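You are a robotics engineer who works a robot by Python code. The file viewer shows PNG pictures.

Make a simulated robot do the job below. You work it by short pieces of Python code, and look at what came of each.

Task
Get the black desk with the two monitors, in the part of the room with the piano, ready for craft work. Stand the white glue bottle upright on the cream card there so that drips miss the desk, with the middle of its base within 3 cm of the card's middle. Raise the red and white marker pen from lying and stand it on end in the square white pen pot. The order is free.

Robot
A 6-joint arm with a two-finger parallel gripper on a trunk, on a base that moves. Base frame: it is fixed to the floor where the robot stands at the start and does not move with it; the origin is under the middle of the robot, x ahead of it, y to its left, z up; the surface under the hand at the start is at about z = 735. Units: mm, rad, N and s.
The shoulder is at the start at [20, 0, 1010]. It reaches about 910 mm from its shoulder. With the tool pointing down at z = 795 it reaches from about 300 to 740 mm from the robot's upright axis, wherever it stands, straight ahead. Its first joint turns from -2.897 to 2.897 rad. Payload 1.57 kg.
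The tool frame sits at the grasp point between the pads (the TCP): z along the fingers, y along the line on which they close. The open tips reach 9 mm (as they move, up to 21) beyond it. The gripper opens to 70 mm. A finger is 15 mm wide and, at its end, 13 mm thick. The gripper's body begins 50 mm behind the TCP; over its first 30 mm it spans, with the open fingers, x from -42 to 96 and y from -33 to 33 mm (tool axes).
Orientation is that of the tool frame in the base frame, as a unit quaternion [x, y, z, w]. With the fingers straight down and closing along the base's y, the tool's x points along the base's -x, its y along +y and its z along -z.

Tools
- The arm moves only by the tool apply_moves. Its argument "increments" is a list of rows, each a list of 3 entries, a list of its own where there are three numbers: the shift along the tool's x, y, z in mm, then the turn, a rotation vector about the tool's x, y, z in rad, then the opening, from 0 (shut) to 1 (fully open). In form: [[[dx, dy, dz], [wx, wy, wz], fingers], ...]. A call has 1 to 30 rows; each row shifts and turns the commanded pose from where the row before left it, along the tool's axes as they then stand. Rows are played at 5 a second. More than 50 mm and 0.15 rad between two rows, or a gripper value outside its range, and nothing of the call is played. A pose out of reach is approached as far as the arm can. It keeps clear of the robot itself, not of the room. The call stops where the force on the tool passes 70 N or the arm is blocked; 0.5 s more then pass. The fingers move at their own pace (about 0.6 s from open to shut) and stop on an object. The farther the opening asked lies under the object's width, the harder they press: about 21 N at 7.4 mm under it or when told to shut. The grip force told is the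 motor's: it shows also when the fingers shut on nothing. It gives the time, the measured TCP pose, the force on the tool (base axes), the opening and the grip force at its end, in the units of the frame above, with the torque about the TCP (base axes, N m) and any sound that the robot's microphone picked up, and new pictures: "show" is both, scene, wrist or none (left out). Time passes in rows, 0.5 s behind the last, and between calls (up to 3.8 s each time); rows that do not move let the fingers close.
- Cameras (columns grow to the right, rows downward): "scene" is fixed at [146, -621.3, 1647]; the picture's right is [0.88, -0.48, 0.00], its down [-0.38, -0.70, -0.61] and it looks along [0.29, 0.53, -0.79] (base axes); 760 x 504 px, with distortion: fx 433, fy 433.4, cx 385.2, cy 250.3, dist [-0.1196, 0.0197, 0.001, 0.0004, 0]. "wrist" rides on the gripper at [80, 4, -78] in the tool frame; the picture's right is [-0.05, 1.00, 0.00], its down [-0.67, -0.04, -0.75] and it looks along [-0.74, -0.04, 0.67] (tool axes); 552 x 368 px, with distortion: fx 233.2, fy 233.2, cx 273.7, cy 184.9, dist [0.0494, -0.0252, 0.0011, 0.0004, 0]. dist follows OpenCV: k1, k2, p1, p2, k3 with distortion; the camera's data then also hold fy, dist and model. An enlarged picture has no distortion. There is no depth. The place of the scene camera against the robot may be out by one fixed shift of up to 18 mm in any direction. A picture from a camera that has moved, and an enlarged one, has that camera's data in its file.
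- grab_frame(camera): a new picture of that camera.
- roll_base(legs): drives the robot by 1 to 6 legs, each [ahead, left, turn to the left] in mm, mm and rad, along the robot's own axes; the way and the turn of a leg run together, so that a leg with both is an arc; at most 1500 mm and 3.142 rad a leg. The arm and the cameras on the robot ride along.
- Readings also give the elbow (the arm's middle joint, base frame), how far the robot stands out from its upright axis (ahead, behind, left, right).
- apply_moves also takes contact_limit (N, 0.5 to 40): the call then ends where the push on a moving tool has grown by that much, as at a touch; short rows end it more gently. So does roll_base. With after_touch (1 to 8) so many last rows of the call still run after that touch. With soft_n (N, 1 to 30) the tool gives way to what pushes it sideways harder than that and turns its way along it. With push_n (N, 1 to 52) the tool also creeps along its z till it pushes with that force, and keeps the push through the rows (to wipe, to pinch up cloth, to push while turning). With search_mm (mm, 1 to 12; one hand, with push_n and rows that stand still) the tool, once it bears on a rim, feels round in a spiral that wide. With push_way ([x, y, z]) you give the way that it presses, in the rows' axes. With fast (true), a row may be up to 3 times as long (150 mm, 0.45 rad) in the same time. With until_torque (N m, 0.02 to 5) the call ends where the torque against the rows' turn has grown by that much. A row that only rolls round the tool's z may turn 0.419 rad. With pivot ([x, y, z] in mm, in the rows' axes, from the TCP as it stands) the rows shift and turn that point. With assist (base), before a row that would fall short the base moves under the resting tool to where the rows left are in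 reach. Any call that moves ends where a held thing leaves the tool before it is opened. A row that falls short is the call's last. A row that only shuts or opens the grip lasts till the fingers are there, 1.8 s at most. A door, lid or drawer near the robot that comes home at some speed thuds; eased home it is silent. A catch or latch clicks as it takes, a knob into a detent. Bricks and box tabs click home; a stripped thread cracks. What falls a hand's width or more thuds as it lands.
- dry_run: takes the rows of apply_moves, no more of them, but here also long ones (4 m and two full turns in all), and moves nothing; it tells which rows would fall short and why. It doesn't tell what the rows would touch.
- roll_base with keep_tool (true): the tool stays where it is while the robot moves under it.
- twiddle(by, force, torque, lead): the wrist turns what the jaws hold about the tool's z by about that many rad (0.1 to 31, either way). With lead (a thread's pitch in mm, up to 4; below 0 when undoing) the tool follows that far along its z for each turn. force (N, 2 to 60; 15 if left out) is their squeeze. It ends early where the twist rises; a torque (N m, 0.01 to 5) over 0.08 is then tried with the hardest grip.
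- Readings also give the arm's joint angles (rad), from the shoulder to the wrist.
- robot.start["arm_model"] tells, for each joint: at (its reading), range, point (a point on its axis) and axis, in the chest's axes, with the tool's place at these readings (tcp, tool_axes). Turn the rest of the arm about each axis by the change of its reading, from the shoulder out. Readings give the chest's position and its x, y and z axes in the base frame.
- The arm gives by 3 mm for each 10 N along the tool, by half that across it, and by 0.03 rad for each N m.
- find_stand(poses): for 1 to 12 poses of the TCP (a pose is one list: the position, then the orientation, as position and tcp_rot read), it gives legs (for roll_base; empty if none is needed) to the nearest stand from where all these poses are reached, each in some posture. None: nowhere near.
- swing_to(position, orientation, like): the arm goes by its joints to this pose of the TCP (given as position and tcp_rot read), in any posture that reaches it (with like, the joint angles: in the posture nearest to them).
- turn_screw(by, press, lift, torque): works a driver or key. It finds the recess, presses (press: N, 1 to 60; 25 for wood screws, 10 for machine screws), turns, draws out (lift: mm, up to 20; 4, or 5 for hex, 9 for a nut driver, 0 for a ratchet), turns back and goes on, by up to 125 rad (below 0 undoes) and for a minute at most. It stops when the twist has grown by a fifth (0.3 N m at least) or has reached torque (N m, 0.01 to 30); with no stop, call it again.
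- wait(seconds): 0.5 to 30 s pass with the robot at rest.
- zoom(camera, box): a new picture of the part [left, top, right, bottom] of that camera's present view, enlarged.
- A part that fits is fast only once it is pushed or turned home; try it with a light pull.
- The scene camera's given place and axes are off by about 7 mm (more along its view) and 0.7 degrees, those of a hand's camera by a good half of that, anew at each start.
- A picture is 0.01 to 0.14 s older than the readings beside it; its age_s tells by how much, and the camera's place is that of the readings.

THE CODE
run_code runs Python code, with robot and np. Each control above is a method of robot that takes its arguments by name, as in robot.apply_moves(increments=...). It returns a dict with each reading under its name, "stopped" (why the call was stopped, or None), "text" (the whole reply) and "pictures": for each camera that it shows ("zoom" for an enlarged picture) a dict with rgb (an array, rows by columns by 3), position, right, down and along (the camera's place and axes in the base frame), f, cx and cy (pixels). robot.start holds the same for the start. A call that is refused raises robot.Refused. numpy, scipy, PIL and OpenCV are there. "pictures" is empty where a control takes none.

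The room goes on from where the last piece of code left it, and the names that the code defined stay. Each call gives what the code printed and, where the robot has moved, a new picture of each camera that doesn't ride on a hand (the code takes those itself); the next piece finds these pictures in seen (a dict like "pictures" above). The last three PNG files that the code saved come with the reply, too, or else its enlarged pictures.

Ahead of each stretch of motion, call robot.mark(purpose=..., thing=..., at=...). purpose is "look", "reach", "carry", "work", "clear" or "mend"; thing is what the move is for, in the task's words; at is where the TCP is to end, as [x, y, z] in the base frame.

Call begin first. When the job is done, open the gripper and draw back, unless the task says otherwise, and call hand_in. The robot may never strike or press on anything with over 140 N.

Request:
begin()

```text
The code runs in /workdir/runs/start0.
time: 0.0
position: [420.1, -18.1, 1003.7]
tcp_rot: [0.0, 1.0, 0.0, -0.001]
contact_force: [-0.2, 0.1, -0.9]
moment: [-0.01, 0.0, 0.01]
finger_gap: 69.5
grasp_force: 0.0
joint angles: [0.051, 0.12, 0.0, 2.04, 0.0, 0.981, -0.051]
elbow: [102.6, -6.2, 1364.2]
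robot x, y, heading: [-1.2, -2.2, -0.003]
stands out: [467.0, 325.0, 288.0, 285.0]
chest position: [1.0, -0.5, 1008.1]
chest axes: [[1.0, 0.0, -0.001], [0.0, 1.0, -0.0006], [0.001, 0.0006, 1.0]]
at 0 s; pictures: scene
```

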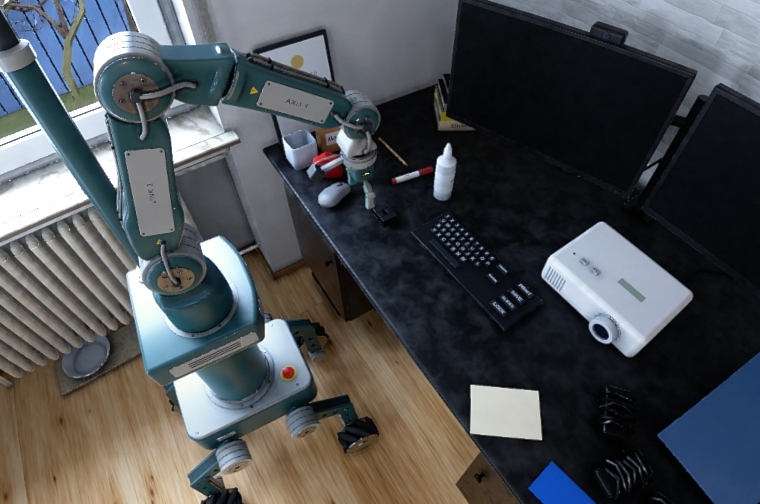

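```python
print(robot.start.keys())
print(robot.start['text'])
print(robot.start['arm_model'])
from PIL import Image
def save(p,name,scale=1):
    im=Image.fromarray(np.asarray(p['rgb']).astype(np.uint8))
    if scale!=1: im=im.resize((int(im.width*scale),int(im.height*scale)),Image.LANCZOS)
    im.save(name)
sc=robot.start['pictures']['scene']
print({k:v for k,v in sc.items() if k!='rgb'})
z1=robot.zoom(camera='scene',box=[260,110,480,240])
z2=robot.zoom(camera='scene',box=[440,350,660,500])
w0=robot.grab_frame(camera='wrist')
print(z1['text'],z1['pictures'].keys())
for z,n in ((z1,'z1'),(z2,'z2')):
    p=z['pictures']['zoom']; print({k:v for k,v in p.items() if k!='rgb'},p['rgb'].shape); save(p,n+'.png')
p=w0['pictures']['wrist']; print({k:v for k,v in p.items() if k!='rgb'}); save(p,'w0.png',2)
```

```text
dict_keys(['stopped', 'text', 'time', 'position', 'tcp_rot', 'contact_force', 'moment', 'finger_gap', 'grasp_force', 'joint angles', 'elbow', 'robot x, y, heading', 'stands out', 'chest position', 'chest axes', 'pictures', 'arm_model'])
time: 0.0
position: [420.1, -18.1, 1003.7]
tcp_rot: [0.0, 1.0, 0.0, -0.001]
contact_force: [-0.2, 0.1, -0.9]
moment: [-0.01, 0.0, 0.01]
finger_gap: 69.5
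grasp_force: 0.0
joint angles: [0.051, 0.12, 0.0, 2.04, 0.0, 0.981, -0.051]
elbow: [102.6, -6.2, 1364.2]
robot x, y, heading: [-1.2, -2.2, -0.003]
stands out: [467.0, 325.0, 288.0, 285.0]
chest position: [1.0, -0.5, 1008.1]
chest axes: [[1.0, 0.0, -0.001], [0.0, 1.0, -0.0006], [0.001, 0.0006, 1.0]]
{'at': [0.04992, 0.12025, 0.0, 2.04029, -0.00017, 0.98105, -0.04992], 'range': [[-2.86234, 2.86234], [-1.46608, 2.05949], [0.0, 0.0], [0.03491, 2.56563], [-2.86234, 2.86234], [-2.00713, 2.00713], [-3.00197, 3.00197]], 'point': [[19.2, -0.5, -166.4], [19.0, -0.6, 1.1], [31.9, -1.4, 109.0], [99.8, -4.9, 356.2], [216.0, -10.7, 324.2], [418.1, -20.7, 189.1], [418.1, -20.7, 119.1]], 'axis': [[0.001, 0.0006, -1.0], [0.05, 0.9988, 0.0007], [0.0, 0.0, 0.0], [0.05, 0.9988, 0.0007], [0.8306, -0.0412, -0.5554], [0.0499, 0.9988, 0.0006], [0.0009, 0.0006, -1.0]], 'slides': [False, False, False, False, False, False, False], 'tcp': [418.2, -20.6, -2.0], 'tool_axes': [[-1.0, 0.0, -0.0009], [0.0, 1.0, 0.0006], [0.0009, 0.0006, -1.0]]}
{'position': array([ 146. , -621.3, 1647. ]), 'right': array([ 0.8797, -0.4756,  0.    ]), 'down': array([-0.378 , -0.6993, -0.6067]), 'along': array([ 0.2885,  0.5337, -0.7949]), 'f': 433.0, 'cx': 385.2, 'cy': 250.3, 'fy': 433.4, 'dist': array([-0.1196,  0.0197,  0.001 ,  0.0004,  0.    ]), 'model': 'radial', 'age_s': 0.019}
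3.38 times; it has an f, cx and cy of its own dict_keys(['zoom'])
{'position': array([ 146. , -621.3, 1647. ]), 'right': array([ 0.8797, -0.4756,  0.    ]), 'down': array([-0.378 , -0.6993, -0.6067]), 'along': array([ 0.2885,  0.5337, -0.7949]), 'f': 1463.5, 'cx': 433.5, 'cy': 512.3, 'age_s': 0.019} (505, 760, 3)
{'position': array([ 146. , -621.3, 1647. ]), 'right': array([ 0.8797, -0.4756,  0.    ]), 'down': array([-0.378 , -0.6993, -0.6067]), 'along': array([ 0.2885,  0.5337, -0.7949]), 'f': 1263.7, 'cx': -140.3, 'cy': -293.0, 'age_s': 0.019} (505, 760, 3)
{'position': array([ 340.3,  -14.6, 1082.8]), 'right': array([ 0.0532,  0.9986, -0.0013]), 'down': array([ 0.6674, -0.0347,  0.744 ]), 'along': array([ 0.7429, -0.0404, -0.6682]), 'f': 233.2, 'cx': 273.7, 'cy': 184.9, 'fy': 233.2, 'dist': array([ 0.0494, -0.0252,  0.0011,  0.0004,  0.    ]), 'model': 'radial', 'age_s': 0.041}
at 0 s; pictures: z1.png, z2.png, w0.png
```

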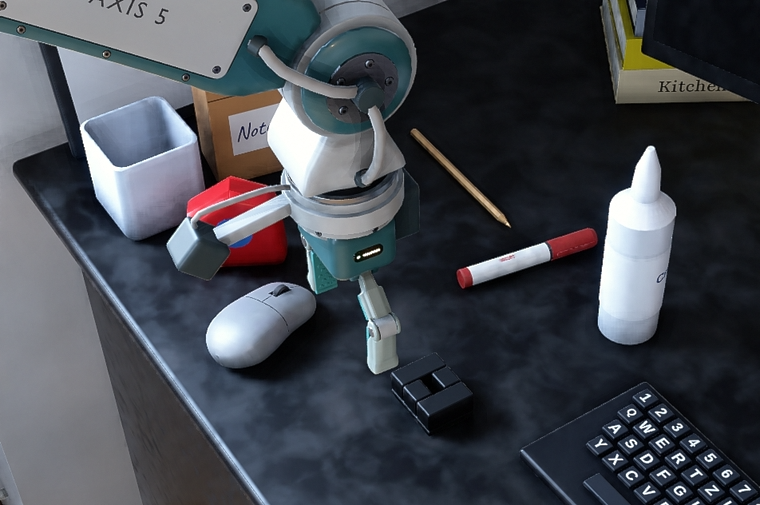

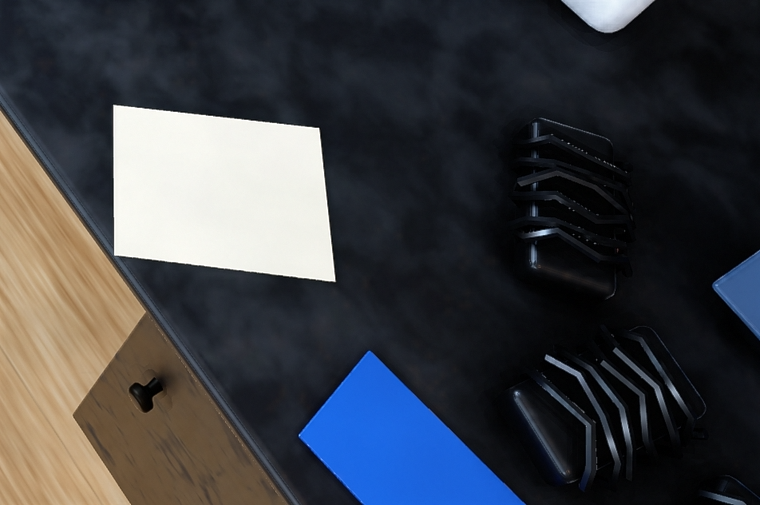

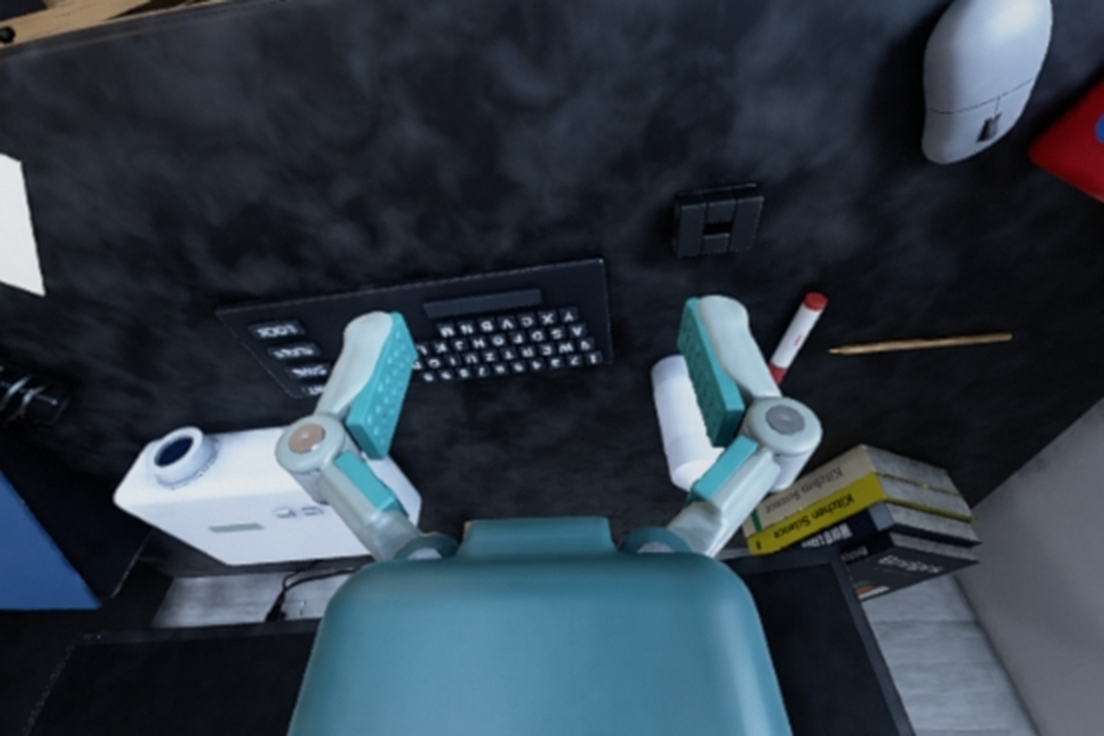

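```python
import cv2
from scipy.spatial.transform import Rotation as Rot
np.set_printoptions(precision=3,suppress=True)
def ray(p,u,v):
    if 'dist' in p and p.get('dist') is not None:
        K=np.array([[p['f'],0,p['cx']],[0,p.get('fy',p['f']),p['cy']],[0,0,1.]])
        x,y=cv2.undistortPointsIter(np.array([[[u,v]]],float),K,np.array(p['dist'],float),None,None,(3,100,1e-9))[0,0]
    else:
        x,y=(u-p['cx'])/p['f'],(v-p['cy'])/p['f']
    d=np.array(p['along'])+x*np.array(p['right'])+y*np.array(p['down'])
    return np.array(p['position'],float),d/np.linalg.norm(d)
def onz(p,u,v,z):
    o,d=ray(p,u,v); return o+d*(z-o[2])/d[2]
def proj(p,X):
    X=np.array(X,float)-np.array(p['position'])
    c=np.array([X@p['right'],X@p['down'],X@p['along']])
    if 'dist' in p and p.get('dist') is not None:
        K=np.array([[p['f'],0,p['cx']],[0,p.get('fy',p['f']),p['cy']],[0,0,1.]])
        return cv2.projectPoints(c[None],np.zeros(3),np.zeros(3),K,np.array(p['dist'],float))[0][0,0]
    return np.array([p['cx']+p['f']*c[0]/c[2],p['cy']+p['f']*c[1]/c[2]])
def tri(*rs):
    A=np.zeros((3,3));b=np.zeros(3)
    for o,d in rs:
        M=np.eye(3)-np.outer(d,d);A+=M;b+=M@o
    X=np.linalg.solve(A,b)
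    return X,[round(float(np.linalg.norm(np.cross(X-o,d))),1) for o,d in rs]
def Z(cam,box,name):
    p=robot.zoom(camera=cam,box=box)['pictures']['zoom']; save(p,name+'.png'); return p
Z1=z1['pictures']['zoom'];Z2=z2['pictures']['zoom'];W0=w0['pictures']['wrist']
Za=Z('scene',[375,130,485,210],'za')
Zb=Z('scene',[260,115,370,195],'zb')
Wa=Z('wrist',[310,120,520,260],'wa')
```

```text
at 0 s; pictures: za.png, zb.png, wa.png
```

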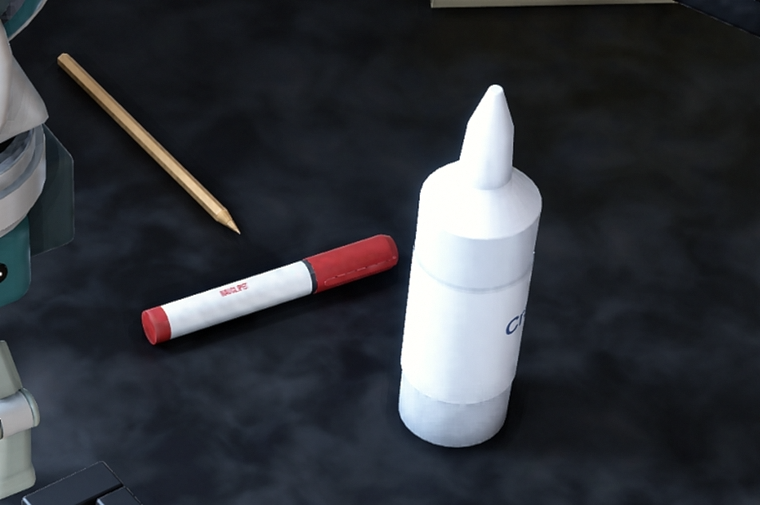

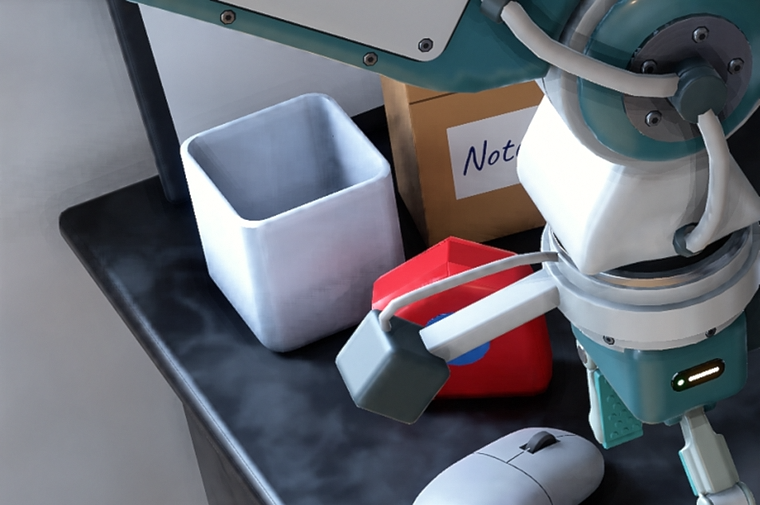

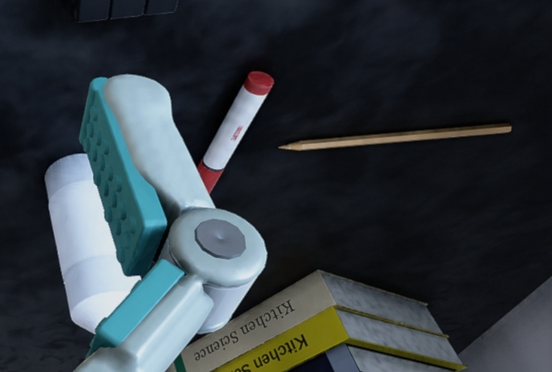

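```python
print('pencil tip',tri(ray(Za,241,234),ray(Wa,279,147)))
print('pencil end',tri(ray(Za,61,58),ray(Wa,511,128)))
print('marker end',tri(ray(Za,149,327),ray(Wa,260,79)))
print('marker cap joint',tri(ray(Za,309,276),ray(Wa,209,168)))
print('kbd corner',tri(ray(Z1,521,450),ray(W0,603/2,259/2)))
print('card c',tri(ray(Z2,319,127),ray(W0,45/2,294/2)))
print('card c',tri(ray(Z2,114,105),ray(W0,21/2,161/2)))
for z in (735,):
  print('card',[onz(Z2,*c,z) for c in ((114,105),(319,127),(336,282),(114,255))], np.mean([onz(Z2,*c,z) for c in ((114,105),(319,127),(336,282),(114,255))],0))
  print('card W',onz(W0,45/2,294/2,z),onz(W0,21/2,161/2,z))
  print('marker',onz(Za,149,327,z+9),onz(Za,395,249,z+9),onz(Za,309,276,z+9))
  print('marker W',onz(Wa,260,79,z+9),onz(Wa,209,168,z+9))
  print('bottle base',onz(Za,453,410,z),onz(Za,399,406,z),onz(Za,507,415,z),onz(Za,449,447,z))
  print('pot',onz(Zb,277,352,z),onz(Zb,209,275,z),onz(Zb,404,270,z))
  print('desk corner',onz(Zb,58,215,z),onz(Zb,275,500,z),onz(Z2,0,100,z),onz(Z2,290,500,z))
for z in (820,830,840):
  print(z,[onz(Zb,*c,z) for c in ((178,144),(320,88),(394,168),(248,231))])
```

```text
pencil tip (array([695.978, 247.913, 743.463]), [6.6, 6.6])
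pencil end (array([663.478, 383.481, 767.808]), [4.8, 4.8])
marker end (array([620.57 , 205.086, 749.689]), [6.6, 6.6])
marker cap joint (array([702.895, 193.701, 755.958]), [6.6, 6.6])
kbd corner (array([577.027,  18.774, 733.56 ]), [6.6, 6.6])
card c (array([ 595.754, -502.024,  728.888]), [4.7, 4.7])
card c (array([ 474.183, -417.718,  727.352]), [4.7, 4.7])
card [array([ 466.479, -419.888,  735.   ]), array([ 587.66 , -503.772,  735.   ]), array([ 527.567, -590.429,  735.   ]), array([ 405.988, -505.15 ,  735.   ])] [ 496.924 -504.81   735.   ]
card W [ 596.908 -495.764  735.   ] [ 476.273 -410.694  735.   ]
marker [618.482 202.171 744.   ] [753.165 192.568 744.   ] [705.389 196.147 744.   ]
marker W [632.147 215.957 744.   ] [723.817 208.777 744.   ]
bottle base [723.203  91.844 735.   ] [701.975 106.35  735.   ] [744.008  76.821 735.   ] [708.255  72.27  735.   ]
pot [384.831 396.206 735.   ] [375.19  468.366 735.   ] [466.232 423.617 735.   ]
desk corner [321.369 552.164 735.   ] [345.526 298.098 735.   ] [ 395.064 -377.049  735.   ] [ 418.17  -673.332  735.   ]
820 [array([374.755, 466.588, 820.   ]), array([453.423, 474.845, 820.   ]), array([461.685, 398.453, 820.   ]), array([381.526, 388.003, 820.   ])]
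830 [array([371.989, 453.434, 830.   ]), array([449.705, 461.591, 830.   ]), array([457.868, 386.122, 830.   ]), array([378.678, 375.799, 830.   ])]
840 [array([369.223, 440.279, 840.   ]), array([445.988, 448.336, 840.   ]), array([454.051, 373.791, 840.   ]), array([375.83 , 363.594, 840.   ])]
at 0 s; pictures: none, as the robot has not moved
```

```python
def pose(r): return np.array(r['position'],float),Rot.from_quat(r['tcp_rot'])
P0,R0=pose(robot.start)
def vert_h(p,base,u,v):
    o,d=ray(p,u,v); X,e=tri((o,d),(np.array(base,float),np.array([0,0,1.]))); return X,e
b=onz(Za,453,410,735)
print('tip',vert_h(Za,b,496,87),'shoulder',vert_h(Za,b,480,200),'nozzle base',vert_h(Za,b,486,172))
for t in ([0,35,9],[0,-35,9],[7.5,35,9],[-7.5,35,9],[7.5,-35,9],[-7.5,-35,9],[7.5,-48,9],[-7.5,-48,9],[80,4,-78]):
    X=P0+R0.apply(t); print(t,proj(W0,X)*2,proj(Z1,X))
Zc=Z('scene',[300,140,400,220],'zc')
Zd=Z('scene',[230,20,470,180],'zd')
Wb=Z('wrist',[130,130,420,290],'wb')
for t in ([7.5,35,9],[-7.5,35,9],[7.5,-35,9],[-7.5,-35,9],[7.5,-48,9],[-7.5,-48,9],[80,4,-78]):
    X=P0+R0.apply(t); print(t,proj(Wb,X),proj(Zc,X))
```

```text
tip (array([722.397,  92.494, 926.013]), [1.0, 1.0]) shoulder (array([722.496,  92.414, 864.526]), [0.9, 0.9]) nozzle base (array([722.808,  92.163, 880.389]), [0.5, 0.5])
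[0, 35, 9] [691.067 316.138] [336.133 271.846]
[0, -35, 9] [414.089 326.962] [386.182 341.4  ]
[7.5, 35, 9] [696.719 292.355] [325.591 275.705]
[-7.5, 35, 9] [685.965 337.716] [346.627 268.004]
[7.5, -35, 9] [405.817 304.331] [375.323 345.588]
[-7.5, -35, 9] [421.589 347.542] [396.989 337.232]
[7.5, -48, 9] [352.799 306.312] [385.017 359.211]
[-7.5, -48, 9] [373.36  349.289] [406.804 350.724]
[80, 4, -78] [ 939.138 -214.937] [225.451 238.471]
[7.5, 35, 9] [417.134  64.032] [403.273 258.457]
[-7.5, 35, 9] [406.994 107.587] [441.837 244.338]
[7.5, -35, 9] [137.492  75.471] [494.445 386.571]
[-7.5, -35, 9] [152.501 117.023] [534.165 371.252]
[7.5, -48, 9] [87.078 77.533] [512.218 411.546]
[-7.5, -48, 9] [106.498 118.729] [552.159 395.986]
[80, 4, -78] [ 663.893 -445.85 ] [219.688 190.196]
at 0 s; pictures: zc.png, zd.png, wb.png
```

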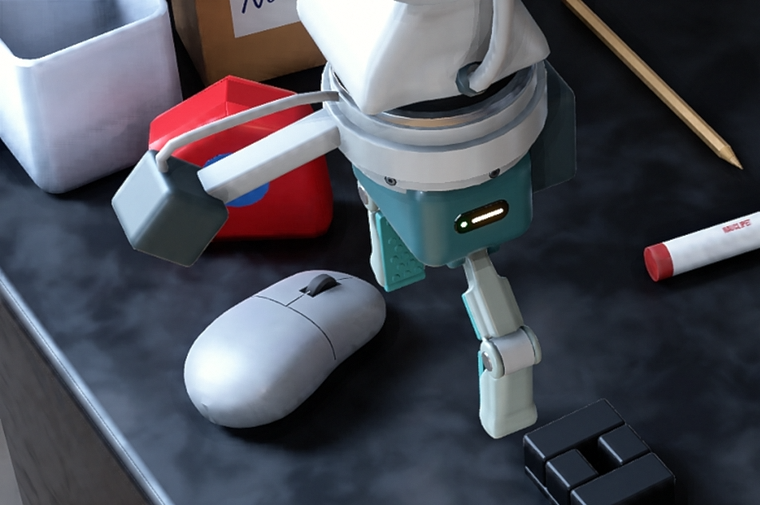

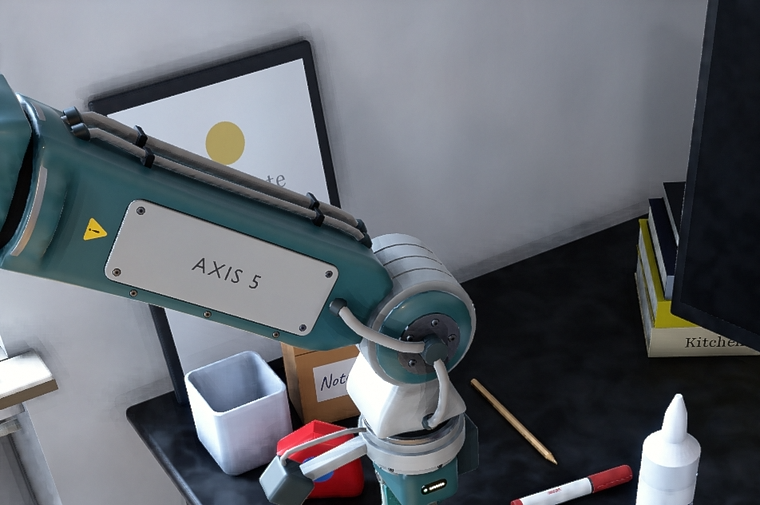

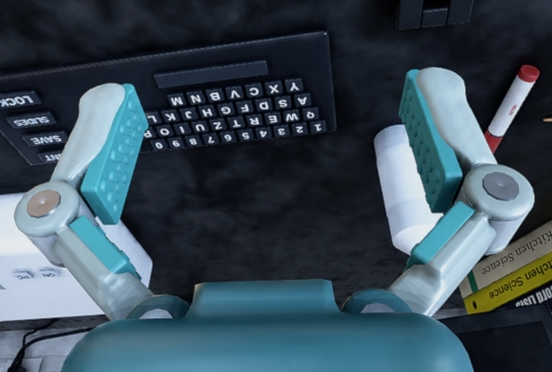

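```python
from scipy.optimize import least_squares
AM=robot.start['arm_model']
CH=np.array(robot.start['chest position']);CA=np.array(robot.start['chest axes']).T
q_at=np.array(AM['at']);PT=np.array(AM['point']);AX=np.array(AM['axis']);RG=np.array(AM['range'])
def fk(q,full=False):
    R=np.eye(3);t=np.zeros(3);pts=[]
    for i in range(7):
        pts.append(CH+CA@(R@PT[i]+t))
        if i==2: continue
        Ri=Rot.from_rotvec(AX[i]/np.linalg.norm(AX[i])*(q[i]-q_at[i])).as_matrix()
        t=t+R@(PT[i]-Ri@PT[i]);R=R@Ri
    p=CH+CA@(R@np.array(AM['tcp'])+t);Rt=Rot.from_matrix(CA@R@np.array(AM['tool_axes']).T)
    return (p,Rt,np.array(pts)) if full else (p,Rt)
def ik(p,R,q0):
    idx=[0,1,3,4,5,6]
    def f(x):
        q=np.zeros(7);q[idx]=x;pp,RR=fk(q)
        return np.r_[(pp-p),300*(RR*R.inv()).as_rotvec(),0.01*(x-np.array(q0)[idx])]
    s=least_squares(f,np.array(q0,float)[idx]);q=np.zeros(7);q[idx]=s.x
    return q,float(np.linalg.norm(s.fun[:6]))
def ori(yaw,down,cam_top=False):
    y,d=np.radians(yaw),np.radians(down)
    h=np.array([np.cos(y),np.sin(y),0]);Zv=np.array([0,0,1.])
    z=h*np.cos(d)-Zv*np.sin(d);x=-(h*np.sin(d)+Zv*np.cos(d))
    if cam_top:x=-x
    return Rot.from_matrix(np.c_[x,np.cross(z,x),z])
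print(fk(q_at)[0],P0)
# camera fit
def adj(p,x,Rt=None):
    q=dict(p);s=np.array(x[:3]);w=np.array(x[3:6])
    if Rt is not None: s=Rt.apply(s);w=Rt.apply(w)
    q['position']=np.array(p['position'])+s;Rw=Rot.from_rotvec(w)
    for k in('right','down','along'):q[k]=Rw.apply(np.array(p[k]))
    return q
def fang(p,X,uv):
    return (proj(p,X)-np.array(uv))/p['f']*1000   # mrad
feats=[ # (height above desk or None, [(pic,Rtool,uv)])
 (3,[(Za,None,(241,234)),(Wa,R0,(279,147))]),
 (9,[(Za,None,(149,327)),(Wa,R0,(260,79))]),
 (None,[(Z1,None,(521,450)),(W0,R0,(301.5,129.5))]),
 (0.5,[(Z2,None,(319,127)),(W0,R0,(22.5,147))]),
 (0.5,[(Z2,None,(114,105)),(W0,R0,(10.5,80.5))])]
known=[(Zc,None,P0+R0.apply([7.5,35,9]),(388,291)),(Zc,None,P0+R0.apply([-7.5,35,9]),(425,277)),
       (Zc,None,P0+R0.apply([7.5,-48,9]),(495,438)),(Zc,None,P0+R0.apply([-7.5,-48,9]),(537,423)),
       (Wb,R0,P0+R0.apply([7.5,35,9]),(413,70)),(Wb,R0,P0+R0.apply([7.5,-35,9]),(131,84))]
def fit():
    X0=[tri(*[ray(p,*uv) for p,_,uv in ob])[0] for _,ob in feats]
    def f(x):
        r=[x[:3]/10,x[3:6]/0.008,x[6:9]/2.5,x[9:12]/0.005,[(x[12]-735)/3]]
        for i,(h,ob) in enumerate(feats):
            X=x[13+3*i:16+3*i]
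            if h is not None:r.append([(X[2]-x[12]-h)/1.0])
            for p,Rt,uv in ob:
                r.append(fang(adj(p,x[:6]) if Rt is None else adj(p,x[6:12],Rt),X,uv)/(1.0 if Rt is None else 3.5))
        for p,Rt,X,uv in known:
            r.append(fang(adj(p,x[:6]) if Rt is None else adj(p,x[6:12],Rt),X,uv)/(2.5 if Rt is None else 15))
        return np.concatenate(r)
    s=least_squares(f,np.r_[np.zeros(12),735,np.ravel(X0)],x_scale='jac');return s
s=fit();cal=s.x;print(cal[:13],2*s.cost);print(cal[13:].reshape(-1,3))
S=lambda p:adj(p,cal[:6]); ZD=cal[12]
b=onz(S(Za),453,410,ZD);print('bottle',b,vert_h(S(Za),b,496,87))
print('bottle W', onz(adj(Wa,cal[6:12],R0),74,172,ZD))
print('card',np.mean([onz(S(Z2),*c,ZD) for c in ((114,105),(319,127),(336,282),(114,255))],0))
print('marker',onz(S(Za),149,327,ZD+9),onz(S(Za),395,249,ZD+9))
print('projector',[onz(S(sc),*c,ZD) for c in ((543,280),(598,343),(630,358))],[onz(S(sc),*c,ZD+70) for c in ((549,258),(602,221),(693,294),(640,345))])
print('monitor',[onz(S(sc),*c,ZD+120) for c in ((447,117),(628,196))])
print('cube',onz(S(Z1),430,432,ZD),onz(S(Z1),472,410,ZD),'red',onz(S(Zb),548,392,ZD),'notes',onz(S(Zb),428,246,ZD))
```

```text
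[ 419.198  -21.101 1005.694] [ 420.1  -18.1 1003.7]
[  7.441   0.987   0.645   0.007  -0.001  -0.001   0.646   1.043   1.151
   0.001  -0.001   0.001 733.387] 4.769615403981284
[[ 709.569  260.737  736.25 ]
 [ 632.291  216.855  742.434]
 [ 578.822   20.699  740.273]
 [ 597.03  -496.26   734.011]
 [ 476.148 -411.546  733.674]]
bottle [737.313 105.129 733.387] (array([736.813, 105.53 , 925.158]), [0.6, 0.6])
bottle W [733.751 104.542 733.387]
card [ 506.393 -497.026  733.387]
marker [632.271 217.288 742.387] [768.259 207.409 742.387]
projector [array([ 798.82 , -275.856,  733.387]), array([ 797.212, -479.21 ,  733.387]), array([ 837.382, -546.917,  733.387])] [array([ 806.666, -259.297,  803.387]), array([1021.199, -235.521,  803.387]), array([1053.868, -518.48 ,  803.387]), array([ 828.564, -542.54 ,  803.387])]
monitor [array([861.857, 288.913, 853.387]), array([1104.172, -228.28 ,  853.387])]
cube [525.88   78.191 733.387] [568.208  82.732 733.387] red [506.551 320.958 733.387] notes [498.262 454.747 733.387]
at 0 s; pictures: none, as the robot has not moved
```

```python
print('monitor corner',tri(ray(S(Z1),642,47),ray(W0,419,274)))
def rows_from(poses,start,grip):
    p,R=start;rows=[]
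    g=np.broadcast_to(grip,len(poses))
    for (p2,R2),gi in zip(poses,g):
        rows.append([R.inv().apply(np.array(p2)-p).tolist(),(R.inv()*R2).as_rotvec().tolist(),float(gi)]);p,R=np.array(p2),R2
    return rows
def stats(rows): return len(rows),round(max(np.linalg.norm(r[0]) for r in rows),1),round(max(np.linalg.norm(r[1]) for r in rows),3)
def ease(n,ramp=0.3):
    t=(np.arange(n)+0.5)/n;v=np.minimum(1,np.minimum(t,1-t)/ramp);return np.cumsum(v)/v.sum()
def bez(P,s):
    P=[np.array(p,float) for p in P]
    while len(P)>1:P=[a*(1-s)+b*s for a,b in zip(P[:-1],P[1:])]
    return P[0]
def slerp(Ra,Rb,s): return Ra*Rot.from_rotvec((Ra.inv()*Rb).as_rotvec()*s)
def trace(poses,q,show=True):
    for p,R in poses:
        q,e=ik(np.array(p),R,q)
        if show: print(np.round(p),q,round(e,1),'cam',np.round(p+R.apply([96,4,-65])))
    return q
def yaw_of(p): return np.degrees(np.arctan2(p[1]+0.5,p[0]-20))
B=np.array([736,105,835.]);RB=ori(yaw_of(B),27)
preB=B-RB.apply([0,0,85])
path=[]
for s_ in ease(13):
    p=bez([P0,(P0+preB)/2+[-10,0,10],preB],s_)
    path.append((p,ori(yaw_of(p)*min(1,s_*2.5),90+(27-90)*s_)))
rows=rows_from(path,(P0,R0),1);print(stats(rows))
qB=trace(path,q_at)
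print(robot.dry_run(increments=rows)['text'])
C=np.array([506,-497,836.]);print('card',ik(C,ori(yaw_of(C),27),qB+[0.9,0,0,0,0,0,0]))
M=np.array([650,216,758.]);qM,e=ik(M,ori(-4,75),q_at);print('marker',qM,e)
for yw in (45,60,75,90,96,110):
    for q0 in ([-0.5,0.6,0,2,1.5,1.2,1.5],[-0.5,0.6,0,2,-1.5,1.2,1.5],[-0.5,0.6,0,2,1.5,1.2,-1.5],[-0.5,0.6,0,2,-1.5,1.2,-1.5]):
        q,e=ik(np.array([428,430,860.]),ori(yw,15,True),q0);print(yw,q,round(e,1))
```

```text
monitor corner (array([826.465, 249.458, 897.616]), [0.2, 0.2])
(13, np.float64(33.7), np.float64(0.124))
[ 423.  -17. 1002.] [ 0.038  0.127  0.     2.043  0.001  0.956 -0.037] 0.0 cam [ 326.  -12. 1066.]
[433. -12. 997.] [ 0.026  0.135  0.     2.049  0.002  0.896 -0.024] 0.0 cam [ 333.   -7. 1056.]
[448.  -4. 989.] [ 0.007  0.151  0.     2.059  0.001  0.792 -0.005] 0.0 cam [ 344.    0. 1040.]
[471.   7. 978.] [-0.019  0.18   0.     2.072 -0.004  0.642  0.013] 0.0 cam [ 362.   10. 1017.]
[496.  19. 965.] [-0.045  0.222  0.     2.083 -0.008  0.469  0.016] 0.0 cam [383.  19. 991.]
[522.  32. 951.] [-0.066  0.276  0.     2.087 -0.003  0.29   0.004] 0.0 cam [407.  28. 963.]
[549.  44. 936.] [-0.086  0.342  0.     2.082 -0.009  0.108  0.01 ] 0.0 cam [433.  38. 935.]
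[576.  56. 922.] [-0.104  0.421  0.     2.064  0.014 -0.075 -0.013] 0.0 cam [461.  49. 906.]
[603.  69. 906.] [-0.12   0.512  0.     2.031  0.005 -0.253 -0.004] 0.0 cam [491.  59. 877.]
[628.  80. 892.] [-0.133  0.602  0.     1.985  0.003 -0.406 -0.002] 0.0 cam [520.  70. 851.]
[646.  88. 882.] [-0.141  0.671  0.     1.943  0.002 -0.51  -0.002] 0.0 cam [542.  77. 832.]
[657.  92. 876.] [-0.146  0.714  0.     1.912  0.002 -0.569 -0.001] 0.0 cam [556.  82. 821.]
[661.  94. 874.] [-0.148  0.729  0.     1.902  0.002 -0.589 -0.001] 0.0 cam [560.  83. 818.]
every row is in reach
card (array([ 0.795,  0.888,  0.   ,  1.705,  0.001, -0.551, -0.001]), 1.2415531204544267e-07)
marker [-0.363  1.046  0.     1.27  -0.195  0.595  0.582] 8.374321530683462e-07
45 [-0.826  0.764  0.     2.111  3.186  1.042 -0.012] 0.0
45 [-0.826  0.764  0.     2.111 -3.097  1.042 -0.012] 0.0
45 [-0.826  0.764  0.     2.111  3.186  1.042 -0.012] 0.0
45 [-0.826  0.764  0.     2.111 -3.097  1.042 -0.012] 0.0
60 [-0.71   0.771  0.     2.087  2.763  1.043  0.107] 0.0
60 [-0.71   0.771  0.     2.087 -3.521  1.043  0.107] 0.0
60 [-0.71   0.771  0.     2.087  2.763  1.043  0.107] 0.0
60 [-0.71   0.771  0.     2.087 -0.379 -1.043 -3.034] 0.0
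75 [-0.612  0.799  0.     2.006  2.351  1.06   0.246] 0.0
75 [-0.612  0.799  0.     2.006  2.351  1.06   0.246] 0.0
75 [-0.612  0.799  0.     2.006  2.351  1.06   0.246] 0.0
75 [-0.612  0.799  0.     2.006 -3.932  1.06   0.246] 0.0
90 [-0.544  0.846  0.     1.877  1.972  1.115  0.398] 0.0
90 [-0.544  0.846  0.     1.877  1.972  1.115  0.398] 0.0
90 [-0.544  0.846  0.     1.877  1.972  1.115  0.398] 0.0
90 [-0.544  0.846  0.     1.877 -1.169 -1.116 -2.744] 0.0
96 [-0.525  0.87   0.     1.813  1.835  1.152  0.458] 0.0
96 [-0.525  0.87   0.     1.813  1.835  1.152  0.458] 0.0
96 [-0.525  0.87   0.     1.813  1.835  1.152  0.458] 0.0
96 [-0.525  0.87   0.     1.813 -1.306 -1.152 -2.684] 0.0
110 [-0.501  0.939  0.     1.643  1.556  1.269  0.582] 0.0
110 [-0.501  0.939  0.     1.643  1.556  1.269  0.582] 0.0
110 [-0.501  0.939  0.     1.643  1.556  1.269  0.582] 0.0
110 [-0.501  0.939  0.     1.643 -1.585 -1.27  -2.56 ] 0.0
at 0 s; pictures: scene
```

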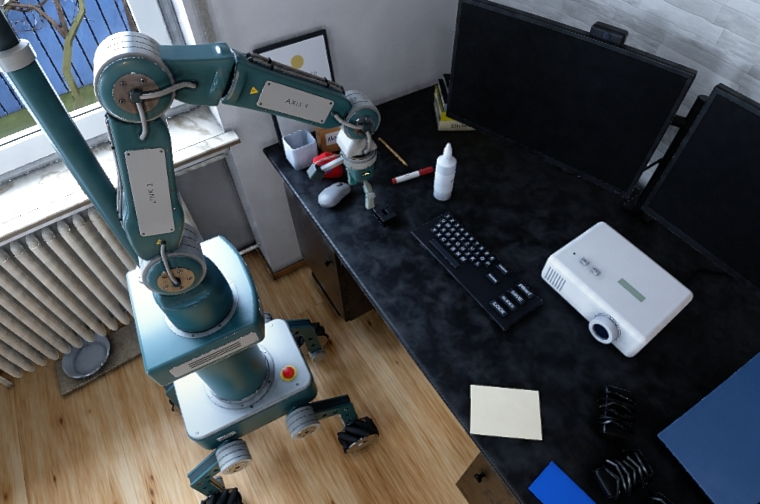

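```python
robot.mark(purpose='reach',thing='white glue bottle',at=B.tolist())
r=robot.apply_moves(increments=rows,show='wrist');print(r['text'])
cmd=path[-1]
P1,R1=pose(r);print(P1-cmd[0],(R1*cmd[1].inv()).as_rotvec())
W1=robot.grab_frame(camera='wrist')['pictures']['wrist'];save(W1,'w1.png',2)
Wc=Z('wrist',[150,60,400,300],'wc')
```

```text
time: 3.9
position: [660.8, 91.3, 878.0]
tcp_rot: [-0.062, 0.851, 0.038, 0.519]
contact_force: [-0.1, -0.3, 0.0]
moment: [0.03, 0.0, 0.01]
finger_gap: 69.5
grasp_force: 0.1
joint angles: [-0.14, 0.714, 0.0, 1.913, -0.01, -0.581, 0.007]
elbow: [282.7, 36.3, 1260.4]
joints allow a turn about the tool's z of: [2.967, -2.967]
robot x, y, heading: [-1.2, -2.2, -0.003]
stands out: [678.0, 325.0, 289.0, 285.0]
chest position: [2.0, 0.8, 1009.1]
chest axes: [[1.0, 0.0, -0.0015], [0.0, 1.0, -0.001], [0.0015, 0.001, 1.0]]
[-0.273 -2.66   4.411] [-0.     0.004 -0.001]
at 4 s; pictures: scene, w1.png, wc.png
```

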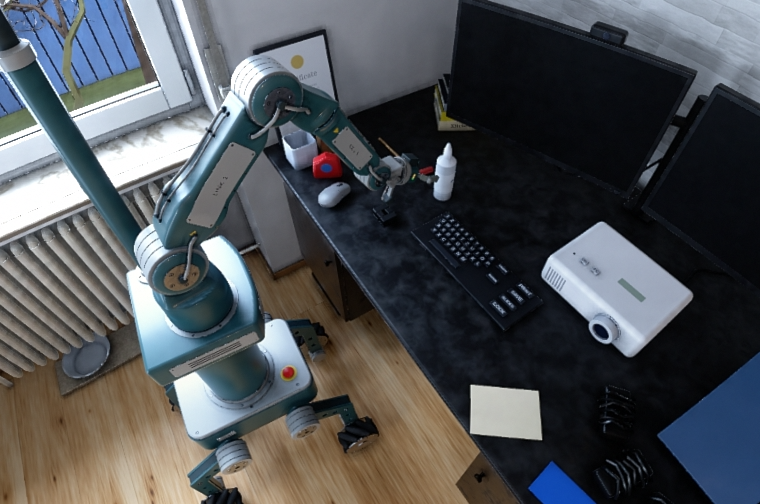

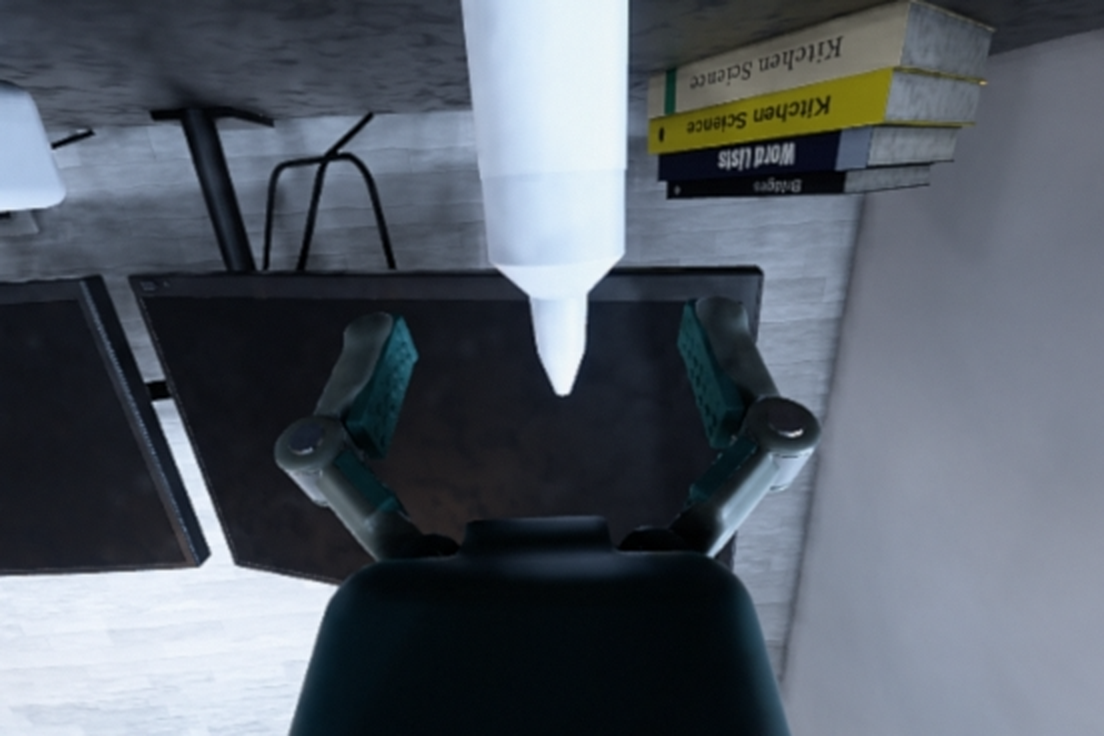

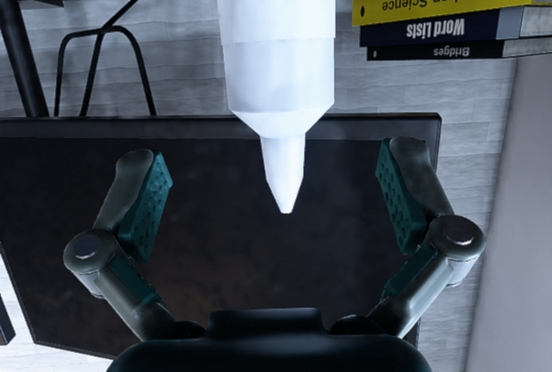

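```python
print(fk(np.array(r['joint angles']))[0],P1)
feats.append((None,[(Za,None,(496,87)),(Wc,R1,(286,212))]))
feats.append((None,[(Z1,None,(642,49)),(W0,R0,(419,274)),(W1,R1,(381,133))]))
s=fit();cal=s.x;ZD=cal[12];print(cal[:13],2*s.cost);print(cal[13:].reshape(-1,3))
Wk=lambda p,R:adj(p,cal[6:12],R)
b=onz(S(Za),453,410,ZD);print(b)
for uv in ((463,10),(629,10),(489,260),(625,253),(563,396)):
    o,d=ray(Wk(W1,R1),uv[0]/2,uv[1]/2);h=np.array([np.cos(np.radians(8.3)),np.sin(np.radians(8.3)),0])
    X=o+d*((b-o)@h)/(d@h);print(uv,X,R1.inv().apply(X-P1))
Ze=Z('scene',[265,110,365,190],'ze')
```

```text
[658.62   89.894 877.689] [660.8  91.3 878. ]
[ -1.311  -0.62    4.305   0.008  -0.002  -0.012   0.278   1.853   0.428
   0.     -0.001   0.01  731.221] 20.19095003816711
[[ 716.503  260.962  734.043]
 [ 638.008  217.429  740.226]
 [ 581.878   19.973  738.022]
 [ 594.569 -501.11   731.741]
 [ 473.632 -414.51   731.455]
 [ 741.867  105.318  924.141]
 [ 836.274  248.116  894.106]]
[742.822 103.582 731.221]
(463, 10) [746.408  79.002 784.768] [ 44.926 -24.623 116.394]
(629, 10) [738.538 132.948 788.312] [ 41.772  29.895 114.818]
(489, 260) [746.38   79.198 865.555] [-26.899 -24.399  79.413]
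(625, 253) [738.63  132.317 865.691] [-27.024  29.283  79.396]
(563, 396) [742.515 105.691 925.953] [-80.599   2.395  51.787]
at 4 s; pictures: ze.png
```

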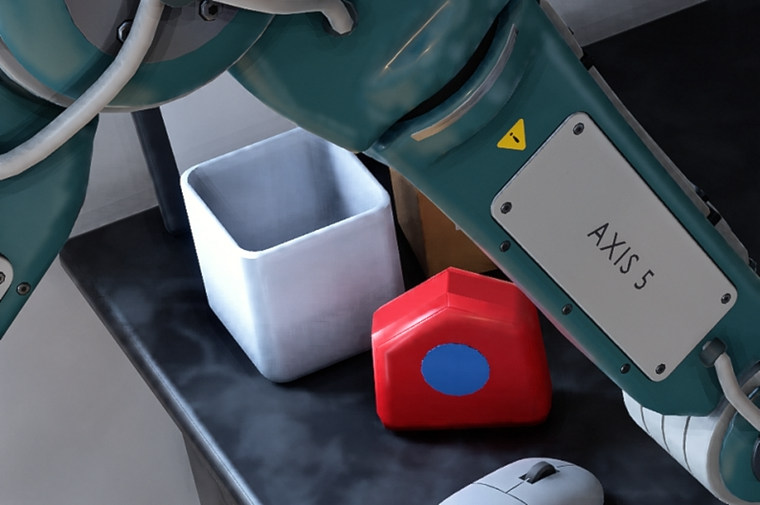

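```python
feats.pop()
s=fit();cal=s.x;ZD=cal[12];print(cal[:13],2*s.cost);print(cal[13:].reshape(-1,3))
B=np.array([739.5,105.,835.])
robot.mark(purpose='reach',thing='white glue bottle',at=B.tolist())
path=[(P1+(B-P1)*s_,RB) for s_ in ease(6)]
rows=rows_from(path,(P1,RB),1);print(stats(rows))
rows+=[[[0,0,0],[0,0,0],0.58],[[0,0,0],[0,0,0],0.58]]
r=robot.apply_moves(increments=rows,show='wrist');print(r['text'])
P2,R2=pose(r);W2=r['pictures']['wrist'];save(W2,'w2.png',2)
Zf=Z('scene',[375,130,485,210],'zf')
```

```text
[  6.58    0.403   1.921   0.007   0.     -0.004   0.467   1.561   0.992
   0.002  -0.      0.003 732.707] 6.375217803462391
[[ 710.81   260.341  735.532]
 [ 633.362  216.663  741.713]
 [ 579.734   20.55   738.947]
 [ 596.425 -497.786  733.328]
 [ 475.547 -412.633  733.001]
 [ 739.105  106.04   922.585]]
(6, np.float64(21.5), np.float64(0.0))
time: 6.3
position: [740.5, 106.0, 835.1]
tcp_rot: [-0.064, 0.85, 0.036, 0.522]
contact_force: [-0.5, -0.5, 1.1]
mean force: [-0.03, -0.44, 1.46]
moment: [-0.01, -0.06, -0.04]
finger_gap: 52.9
grasp_force: 20.7
joint angles: [-0.147, 0.942, 0.0, 1.574, 0.009, -0.48, -0.01]
elbow: [329.8, 44.4, 1192.0]
joints allow a turn about the tool's z of: [2.967, -2.967]
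robot x, y, heading: [-1.2, -2.2, -0.003]
stands out: [763.0, 325.0, 289.0, 285.0]
chest position: [2.1, 0.8, 1009.1]
chest axes: [[1.0, 0.0, -0.0017], [0.0, 1.0, -0.001], [0.0017, 0.001, 1.0]]
at 6 s; pictures: scene, w2.png, zf.png
```

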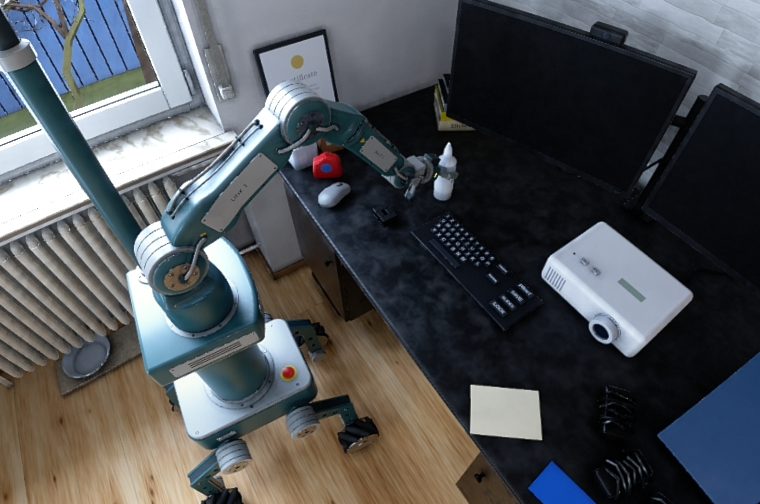

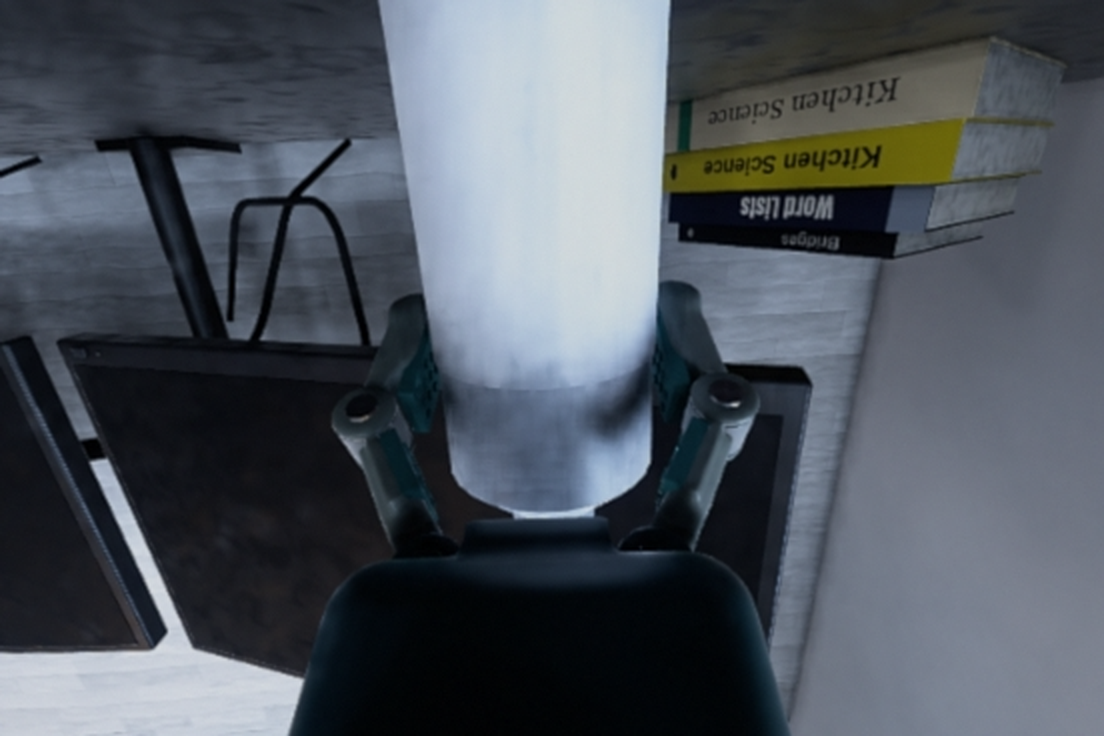

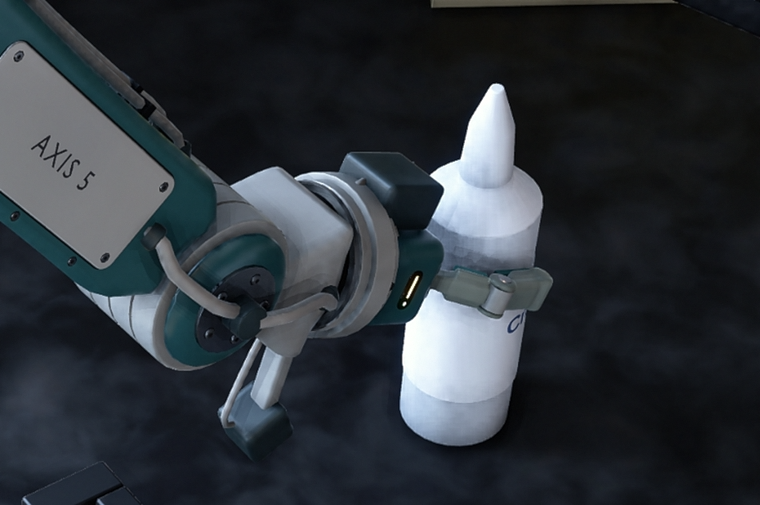

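```python
Cc=np.mean([onz(S(Z2),*c,ZD+0.5) for c in ((114,105),(319,127),(336,282),(114,255))],0);print(Cc)
C=np.array([Cc[0],Cc[1],835.5]);preC=C+[0,0,14]
def arc(ctrl,n,ramp=0.3):
    ss=np.linspace(0,1,400);pts=np.array([bez(ctrl,t) for t in ss]);L=np.r_[0,np.cumsum(np.linalg.norm(np.diff(pts,axis=0),axis=1))]
    e=ease(n,ramp);return [bez(ctrl,np.interp(k*L[-1],L,ss)) for k in e],e
pts,e=arc([P2,P2+[0,0,90],P2+[-10,-30,95],[700,-230,915],preC+[25,30,85],preC+[0,0,80],preC],24,0.28)
dy=yaw_of(B)-8.342
path=[(p,ori(yaw_of(p)-yaw_of(P2)+8.342,27)) for p in pts]
rows=rows_from(path,(P2,RB),0.58);print(stats(rows))
q=trace(path,np.array(r['joint angles']))
d=robot.dry_run(increments=rows);print(d['text'])
assert 'every row' in d['text']
robot.mark(purpose='carry',thing='white glue bottle',at=C.tolist())
r=robot.apply_moves(increments=rows,show='wrist');print(r['text'])
cmd=path[-1];P3,R3=pose(r);print(P3-cmd[0],(R3*cmd[1].inv()).as_rotvec())
W3=r['pictures']['wrist'];save(W3,'w3.png',2)
Zg=Z('scene',[420,330,620,465],'zg')
Zh=Z('scene',[265,105,365,185],'zh')
```

```text
[ 505.382 -498.406  733.207]
(24, np.float64(42.5), np.float64(0.064))
[740. 106. 838.] [-0.148  0.944  0.     1.564  0.005 -0.466 -0.004] 0.0 cam [639.  95. 782.]
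[740. 106. 848.] [-0.148  0.924  0.     1.571  0.005 -0.453 -0.004] 0.0 cam [639.  95. 792.]
[740. 103. 863.] [-0.145  0.891  0.     1.582  0.006 -0.431 -0.004] 0.0 cam [639.  93. 807.]
[738.  94. 883.] [-0.132  0.845  0.     1.604  0.006 -0.408 -0.004] 0.0 cam [637.  84. 827.]
[733.  71. 899.] [-0.101  0.8    0.     1.639  0.006 -0.398 -0.005] 0.0 cam [632.  65. 843.]
[726.  38. 908.] [-0.056  0.762  0.     1.682  0.006 -0.402 -0.005] 0.0 cam [624.  37. 852.]
[716.  -1. 914.] [-0.     0.729  0.     1.726  0.006 -0.414 -0.004] 0.0 cam [615.   3. 858.]
[705. -42. 918.] [ 0.059  0.703  0.     1.766  0.006 -0.427 -0.004] 0.0 cam [604. -32. 862.]
[693. -83. 920.] [ 0.12   0.683  0.     1.798  0.006 -0.439 -0.004] 0.0 cam [593. -67. 864.]
[ 680. -123.  922.] [ 0.183  0.667  0.     1.824  0.006 -0.449 -0.004] 0.0 cam [ 581. -101.  866.]
[ 666. -164.  923.] [ 0.246  0.656  0.     1.842  0.006 -0.457 -0.004] 0.0 cam [ 569. -135.  867.]
[ 652. -204.  923.] [ 0.309  0.649  0.     1.854  0.006 -0.461 -0.004] 0.0 cam [ 556. -169.  867.]
[ 636. -243.  923.] [ 0.374  0.647  0.     1.858  0.006 -0.463 -0.004] 0.0 cam [ 543. -202.  867.]
[ 620. -283.  923.] [ 0.438  0.648  0.     1.856  0.005 -0.462 -0.004] 0.0 cam [ 530. -236.  867.]
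[ 603. -321.  923.] [ 0.502  0.654  0.     1.847  0.005 -0.459 -0.004] 0.0 cam [ 516. -269.  867.]
[ 585. -360.  921.] [ 0.565  0.664  0.     1.832  0.005 -0.454 -0.004] 0.0 cam [ 501. -302.  865.]
[ 566. -398.  919.] [ 0.628  0.679  0.     1.811  0.005 -0.448 -0.004] 0.0 cam [ 486. -335.  863.]
[ 546. -434.  915.] [ 0.687  0.7    0.     1.785  0.005 -0.443 -0.004] 0.0 cam [ 471. -366.  859.]
[ 529. -463.  907.] [ 0.736  0.726  0.     1.76   0.005 -0.445 -0.004] 0.0 cam [ 457. -392.  851.]
[ 515. -484.  895.] [ 0.773  0.76   0.     1.74   0.005 -0.457 -0.003] 0.0 cam [ 446. -411.  839.]
[ 508. -495.  878.] [ 0.791  0.8    0.     1.726  0.005 -0.483 -0.003] 0.0 cam [ 439. -420.  821.]
[ 506. -498.  862.] [ 0.796  0.833  0.     1.718  0.004 -0.508 -0.003] 0.0 cam [ 438. -422.  806.]
[ 505. -498.  853.] [ 0.797  0.853  0.     1.713  0.004 -0.523 -0.003] 0.0 cam [ 437. -423.  797.]
[ 505. -498.  850.] [ 0.797  0.86   0.     1.711  0.004 -0.528 -0.003] 0.0 cam [ 437. -423.  793.]
every row is in reach
time: 11.6
position: [504.6, -500.6, 848.6]
tcp_rot: [0.33, 0.786, -0.202, 0.483]
contact_force: [1.0, -0.8, -2.3]
moment: [-0.01, 0.01, 0.01]
finger_gap: 52.9
grasp_force: 20.5
joint angles: [0.805, 0.86, 0.0, 1.71, -0.017, -0.534, 0.012]
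elbow: [227.3, -218.4, 1218.7]
joints allow a turn about the tool's z of: [2.967, -2.967]
robot x, y, heading: [-1.2, -2.2, -0.003]
stands out: [544.0, 325.0, 285.0, 541.0]
chest position: [1.8, -2.6, 1008.4]
chest axes: [[1.0, 0.0, -0.0013], [0.0, 1.0, 0.0012], [0.0013, -0.0012, 1.0]]
[-0.782 -2.194 -0.9  ] [-0.001 -0.002  0.005]
at 12 s; pictures: scene, w3.png, zg.png, zh.png
```

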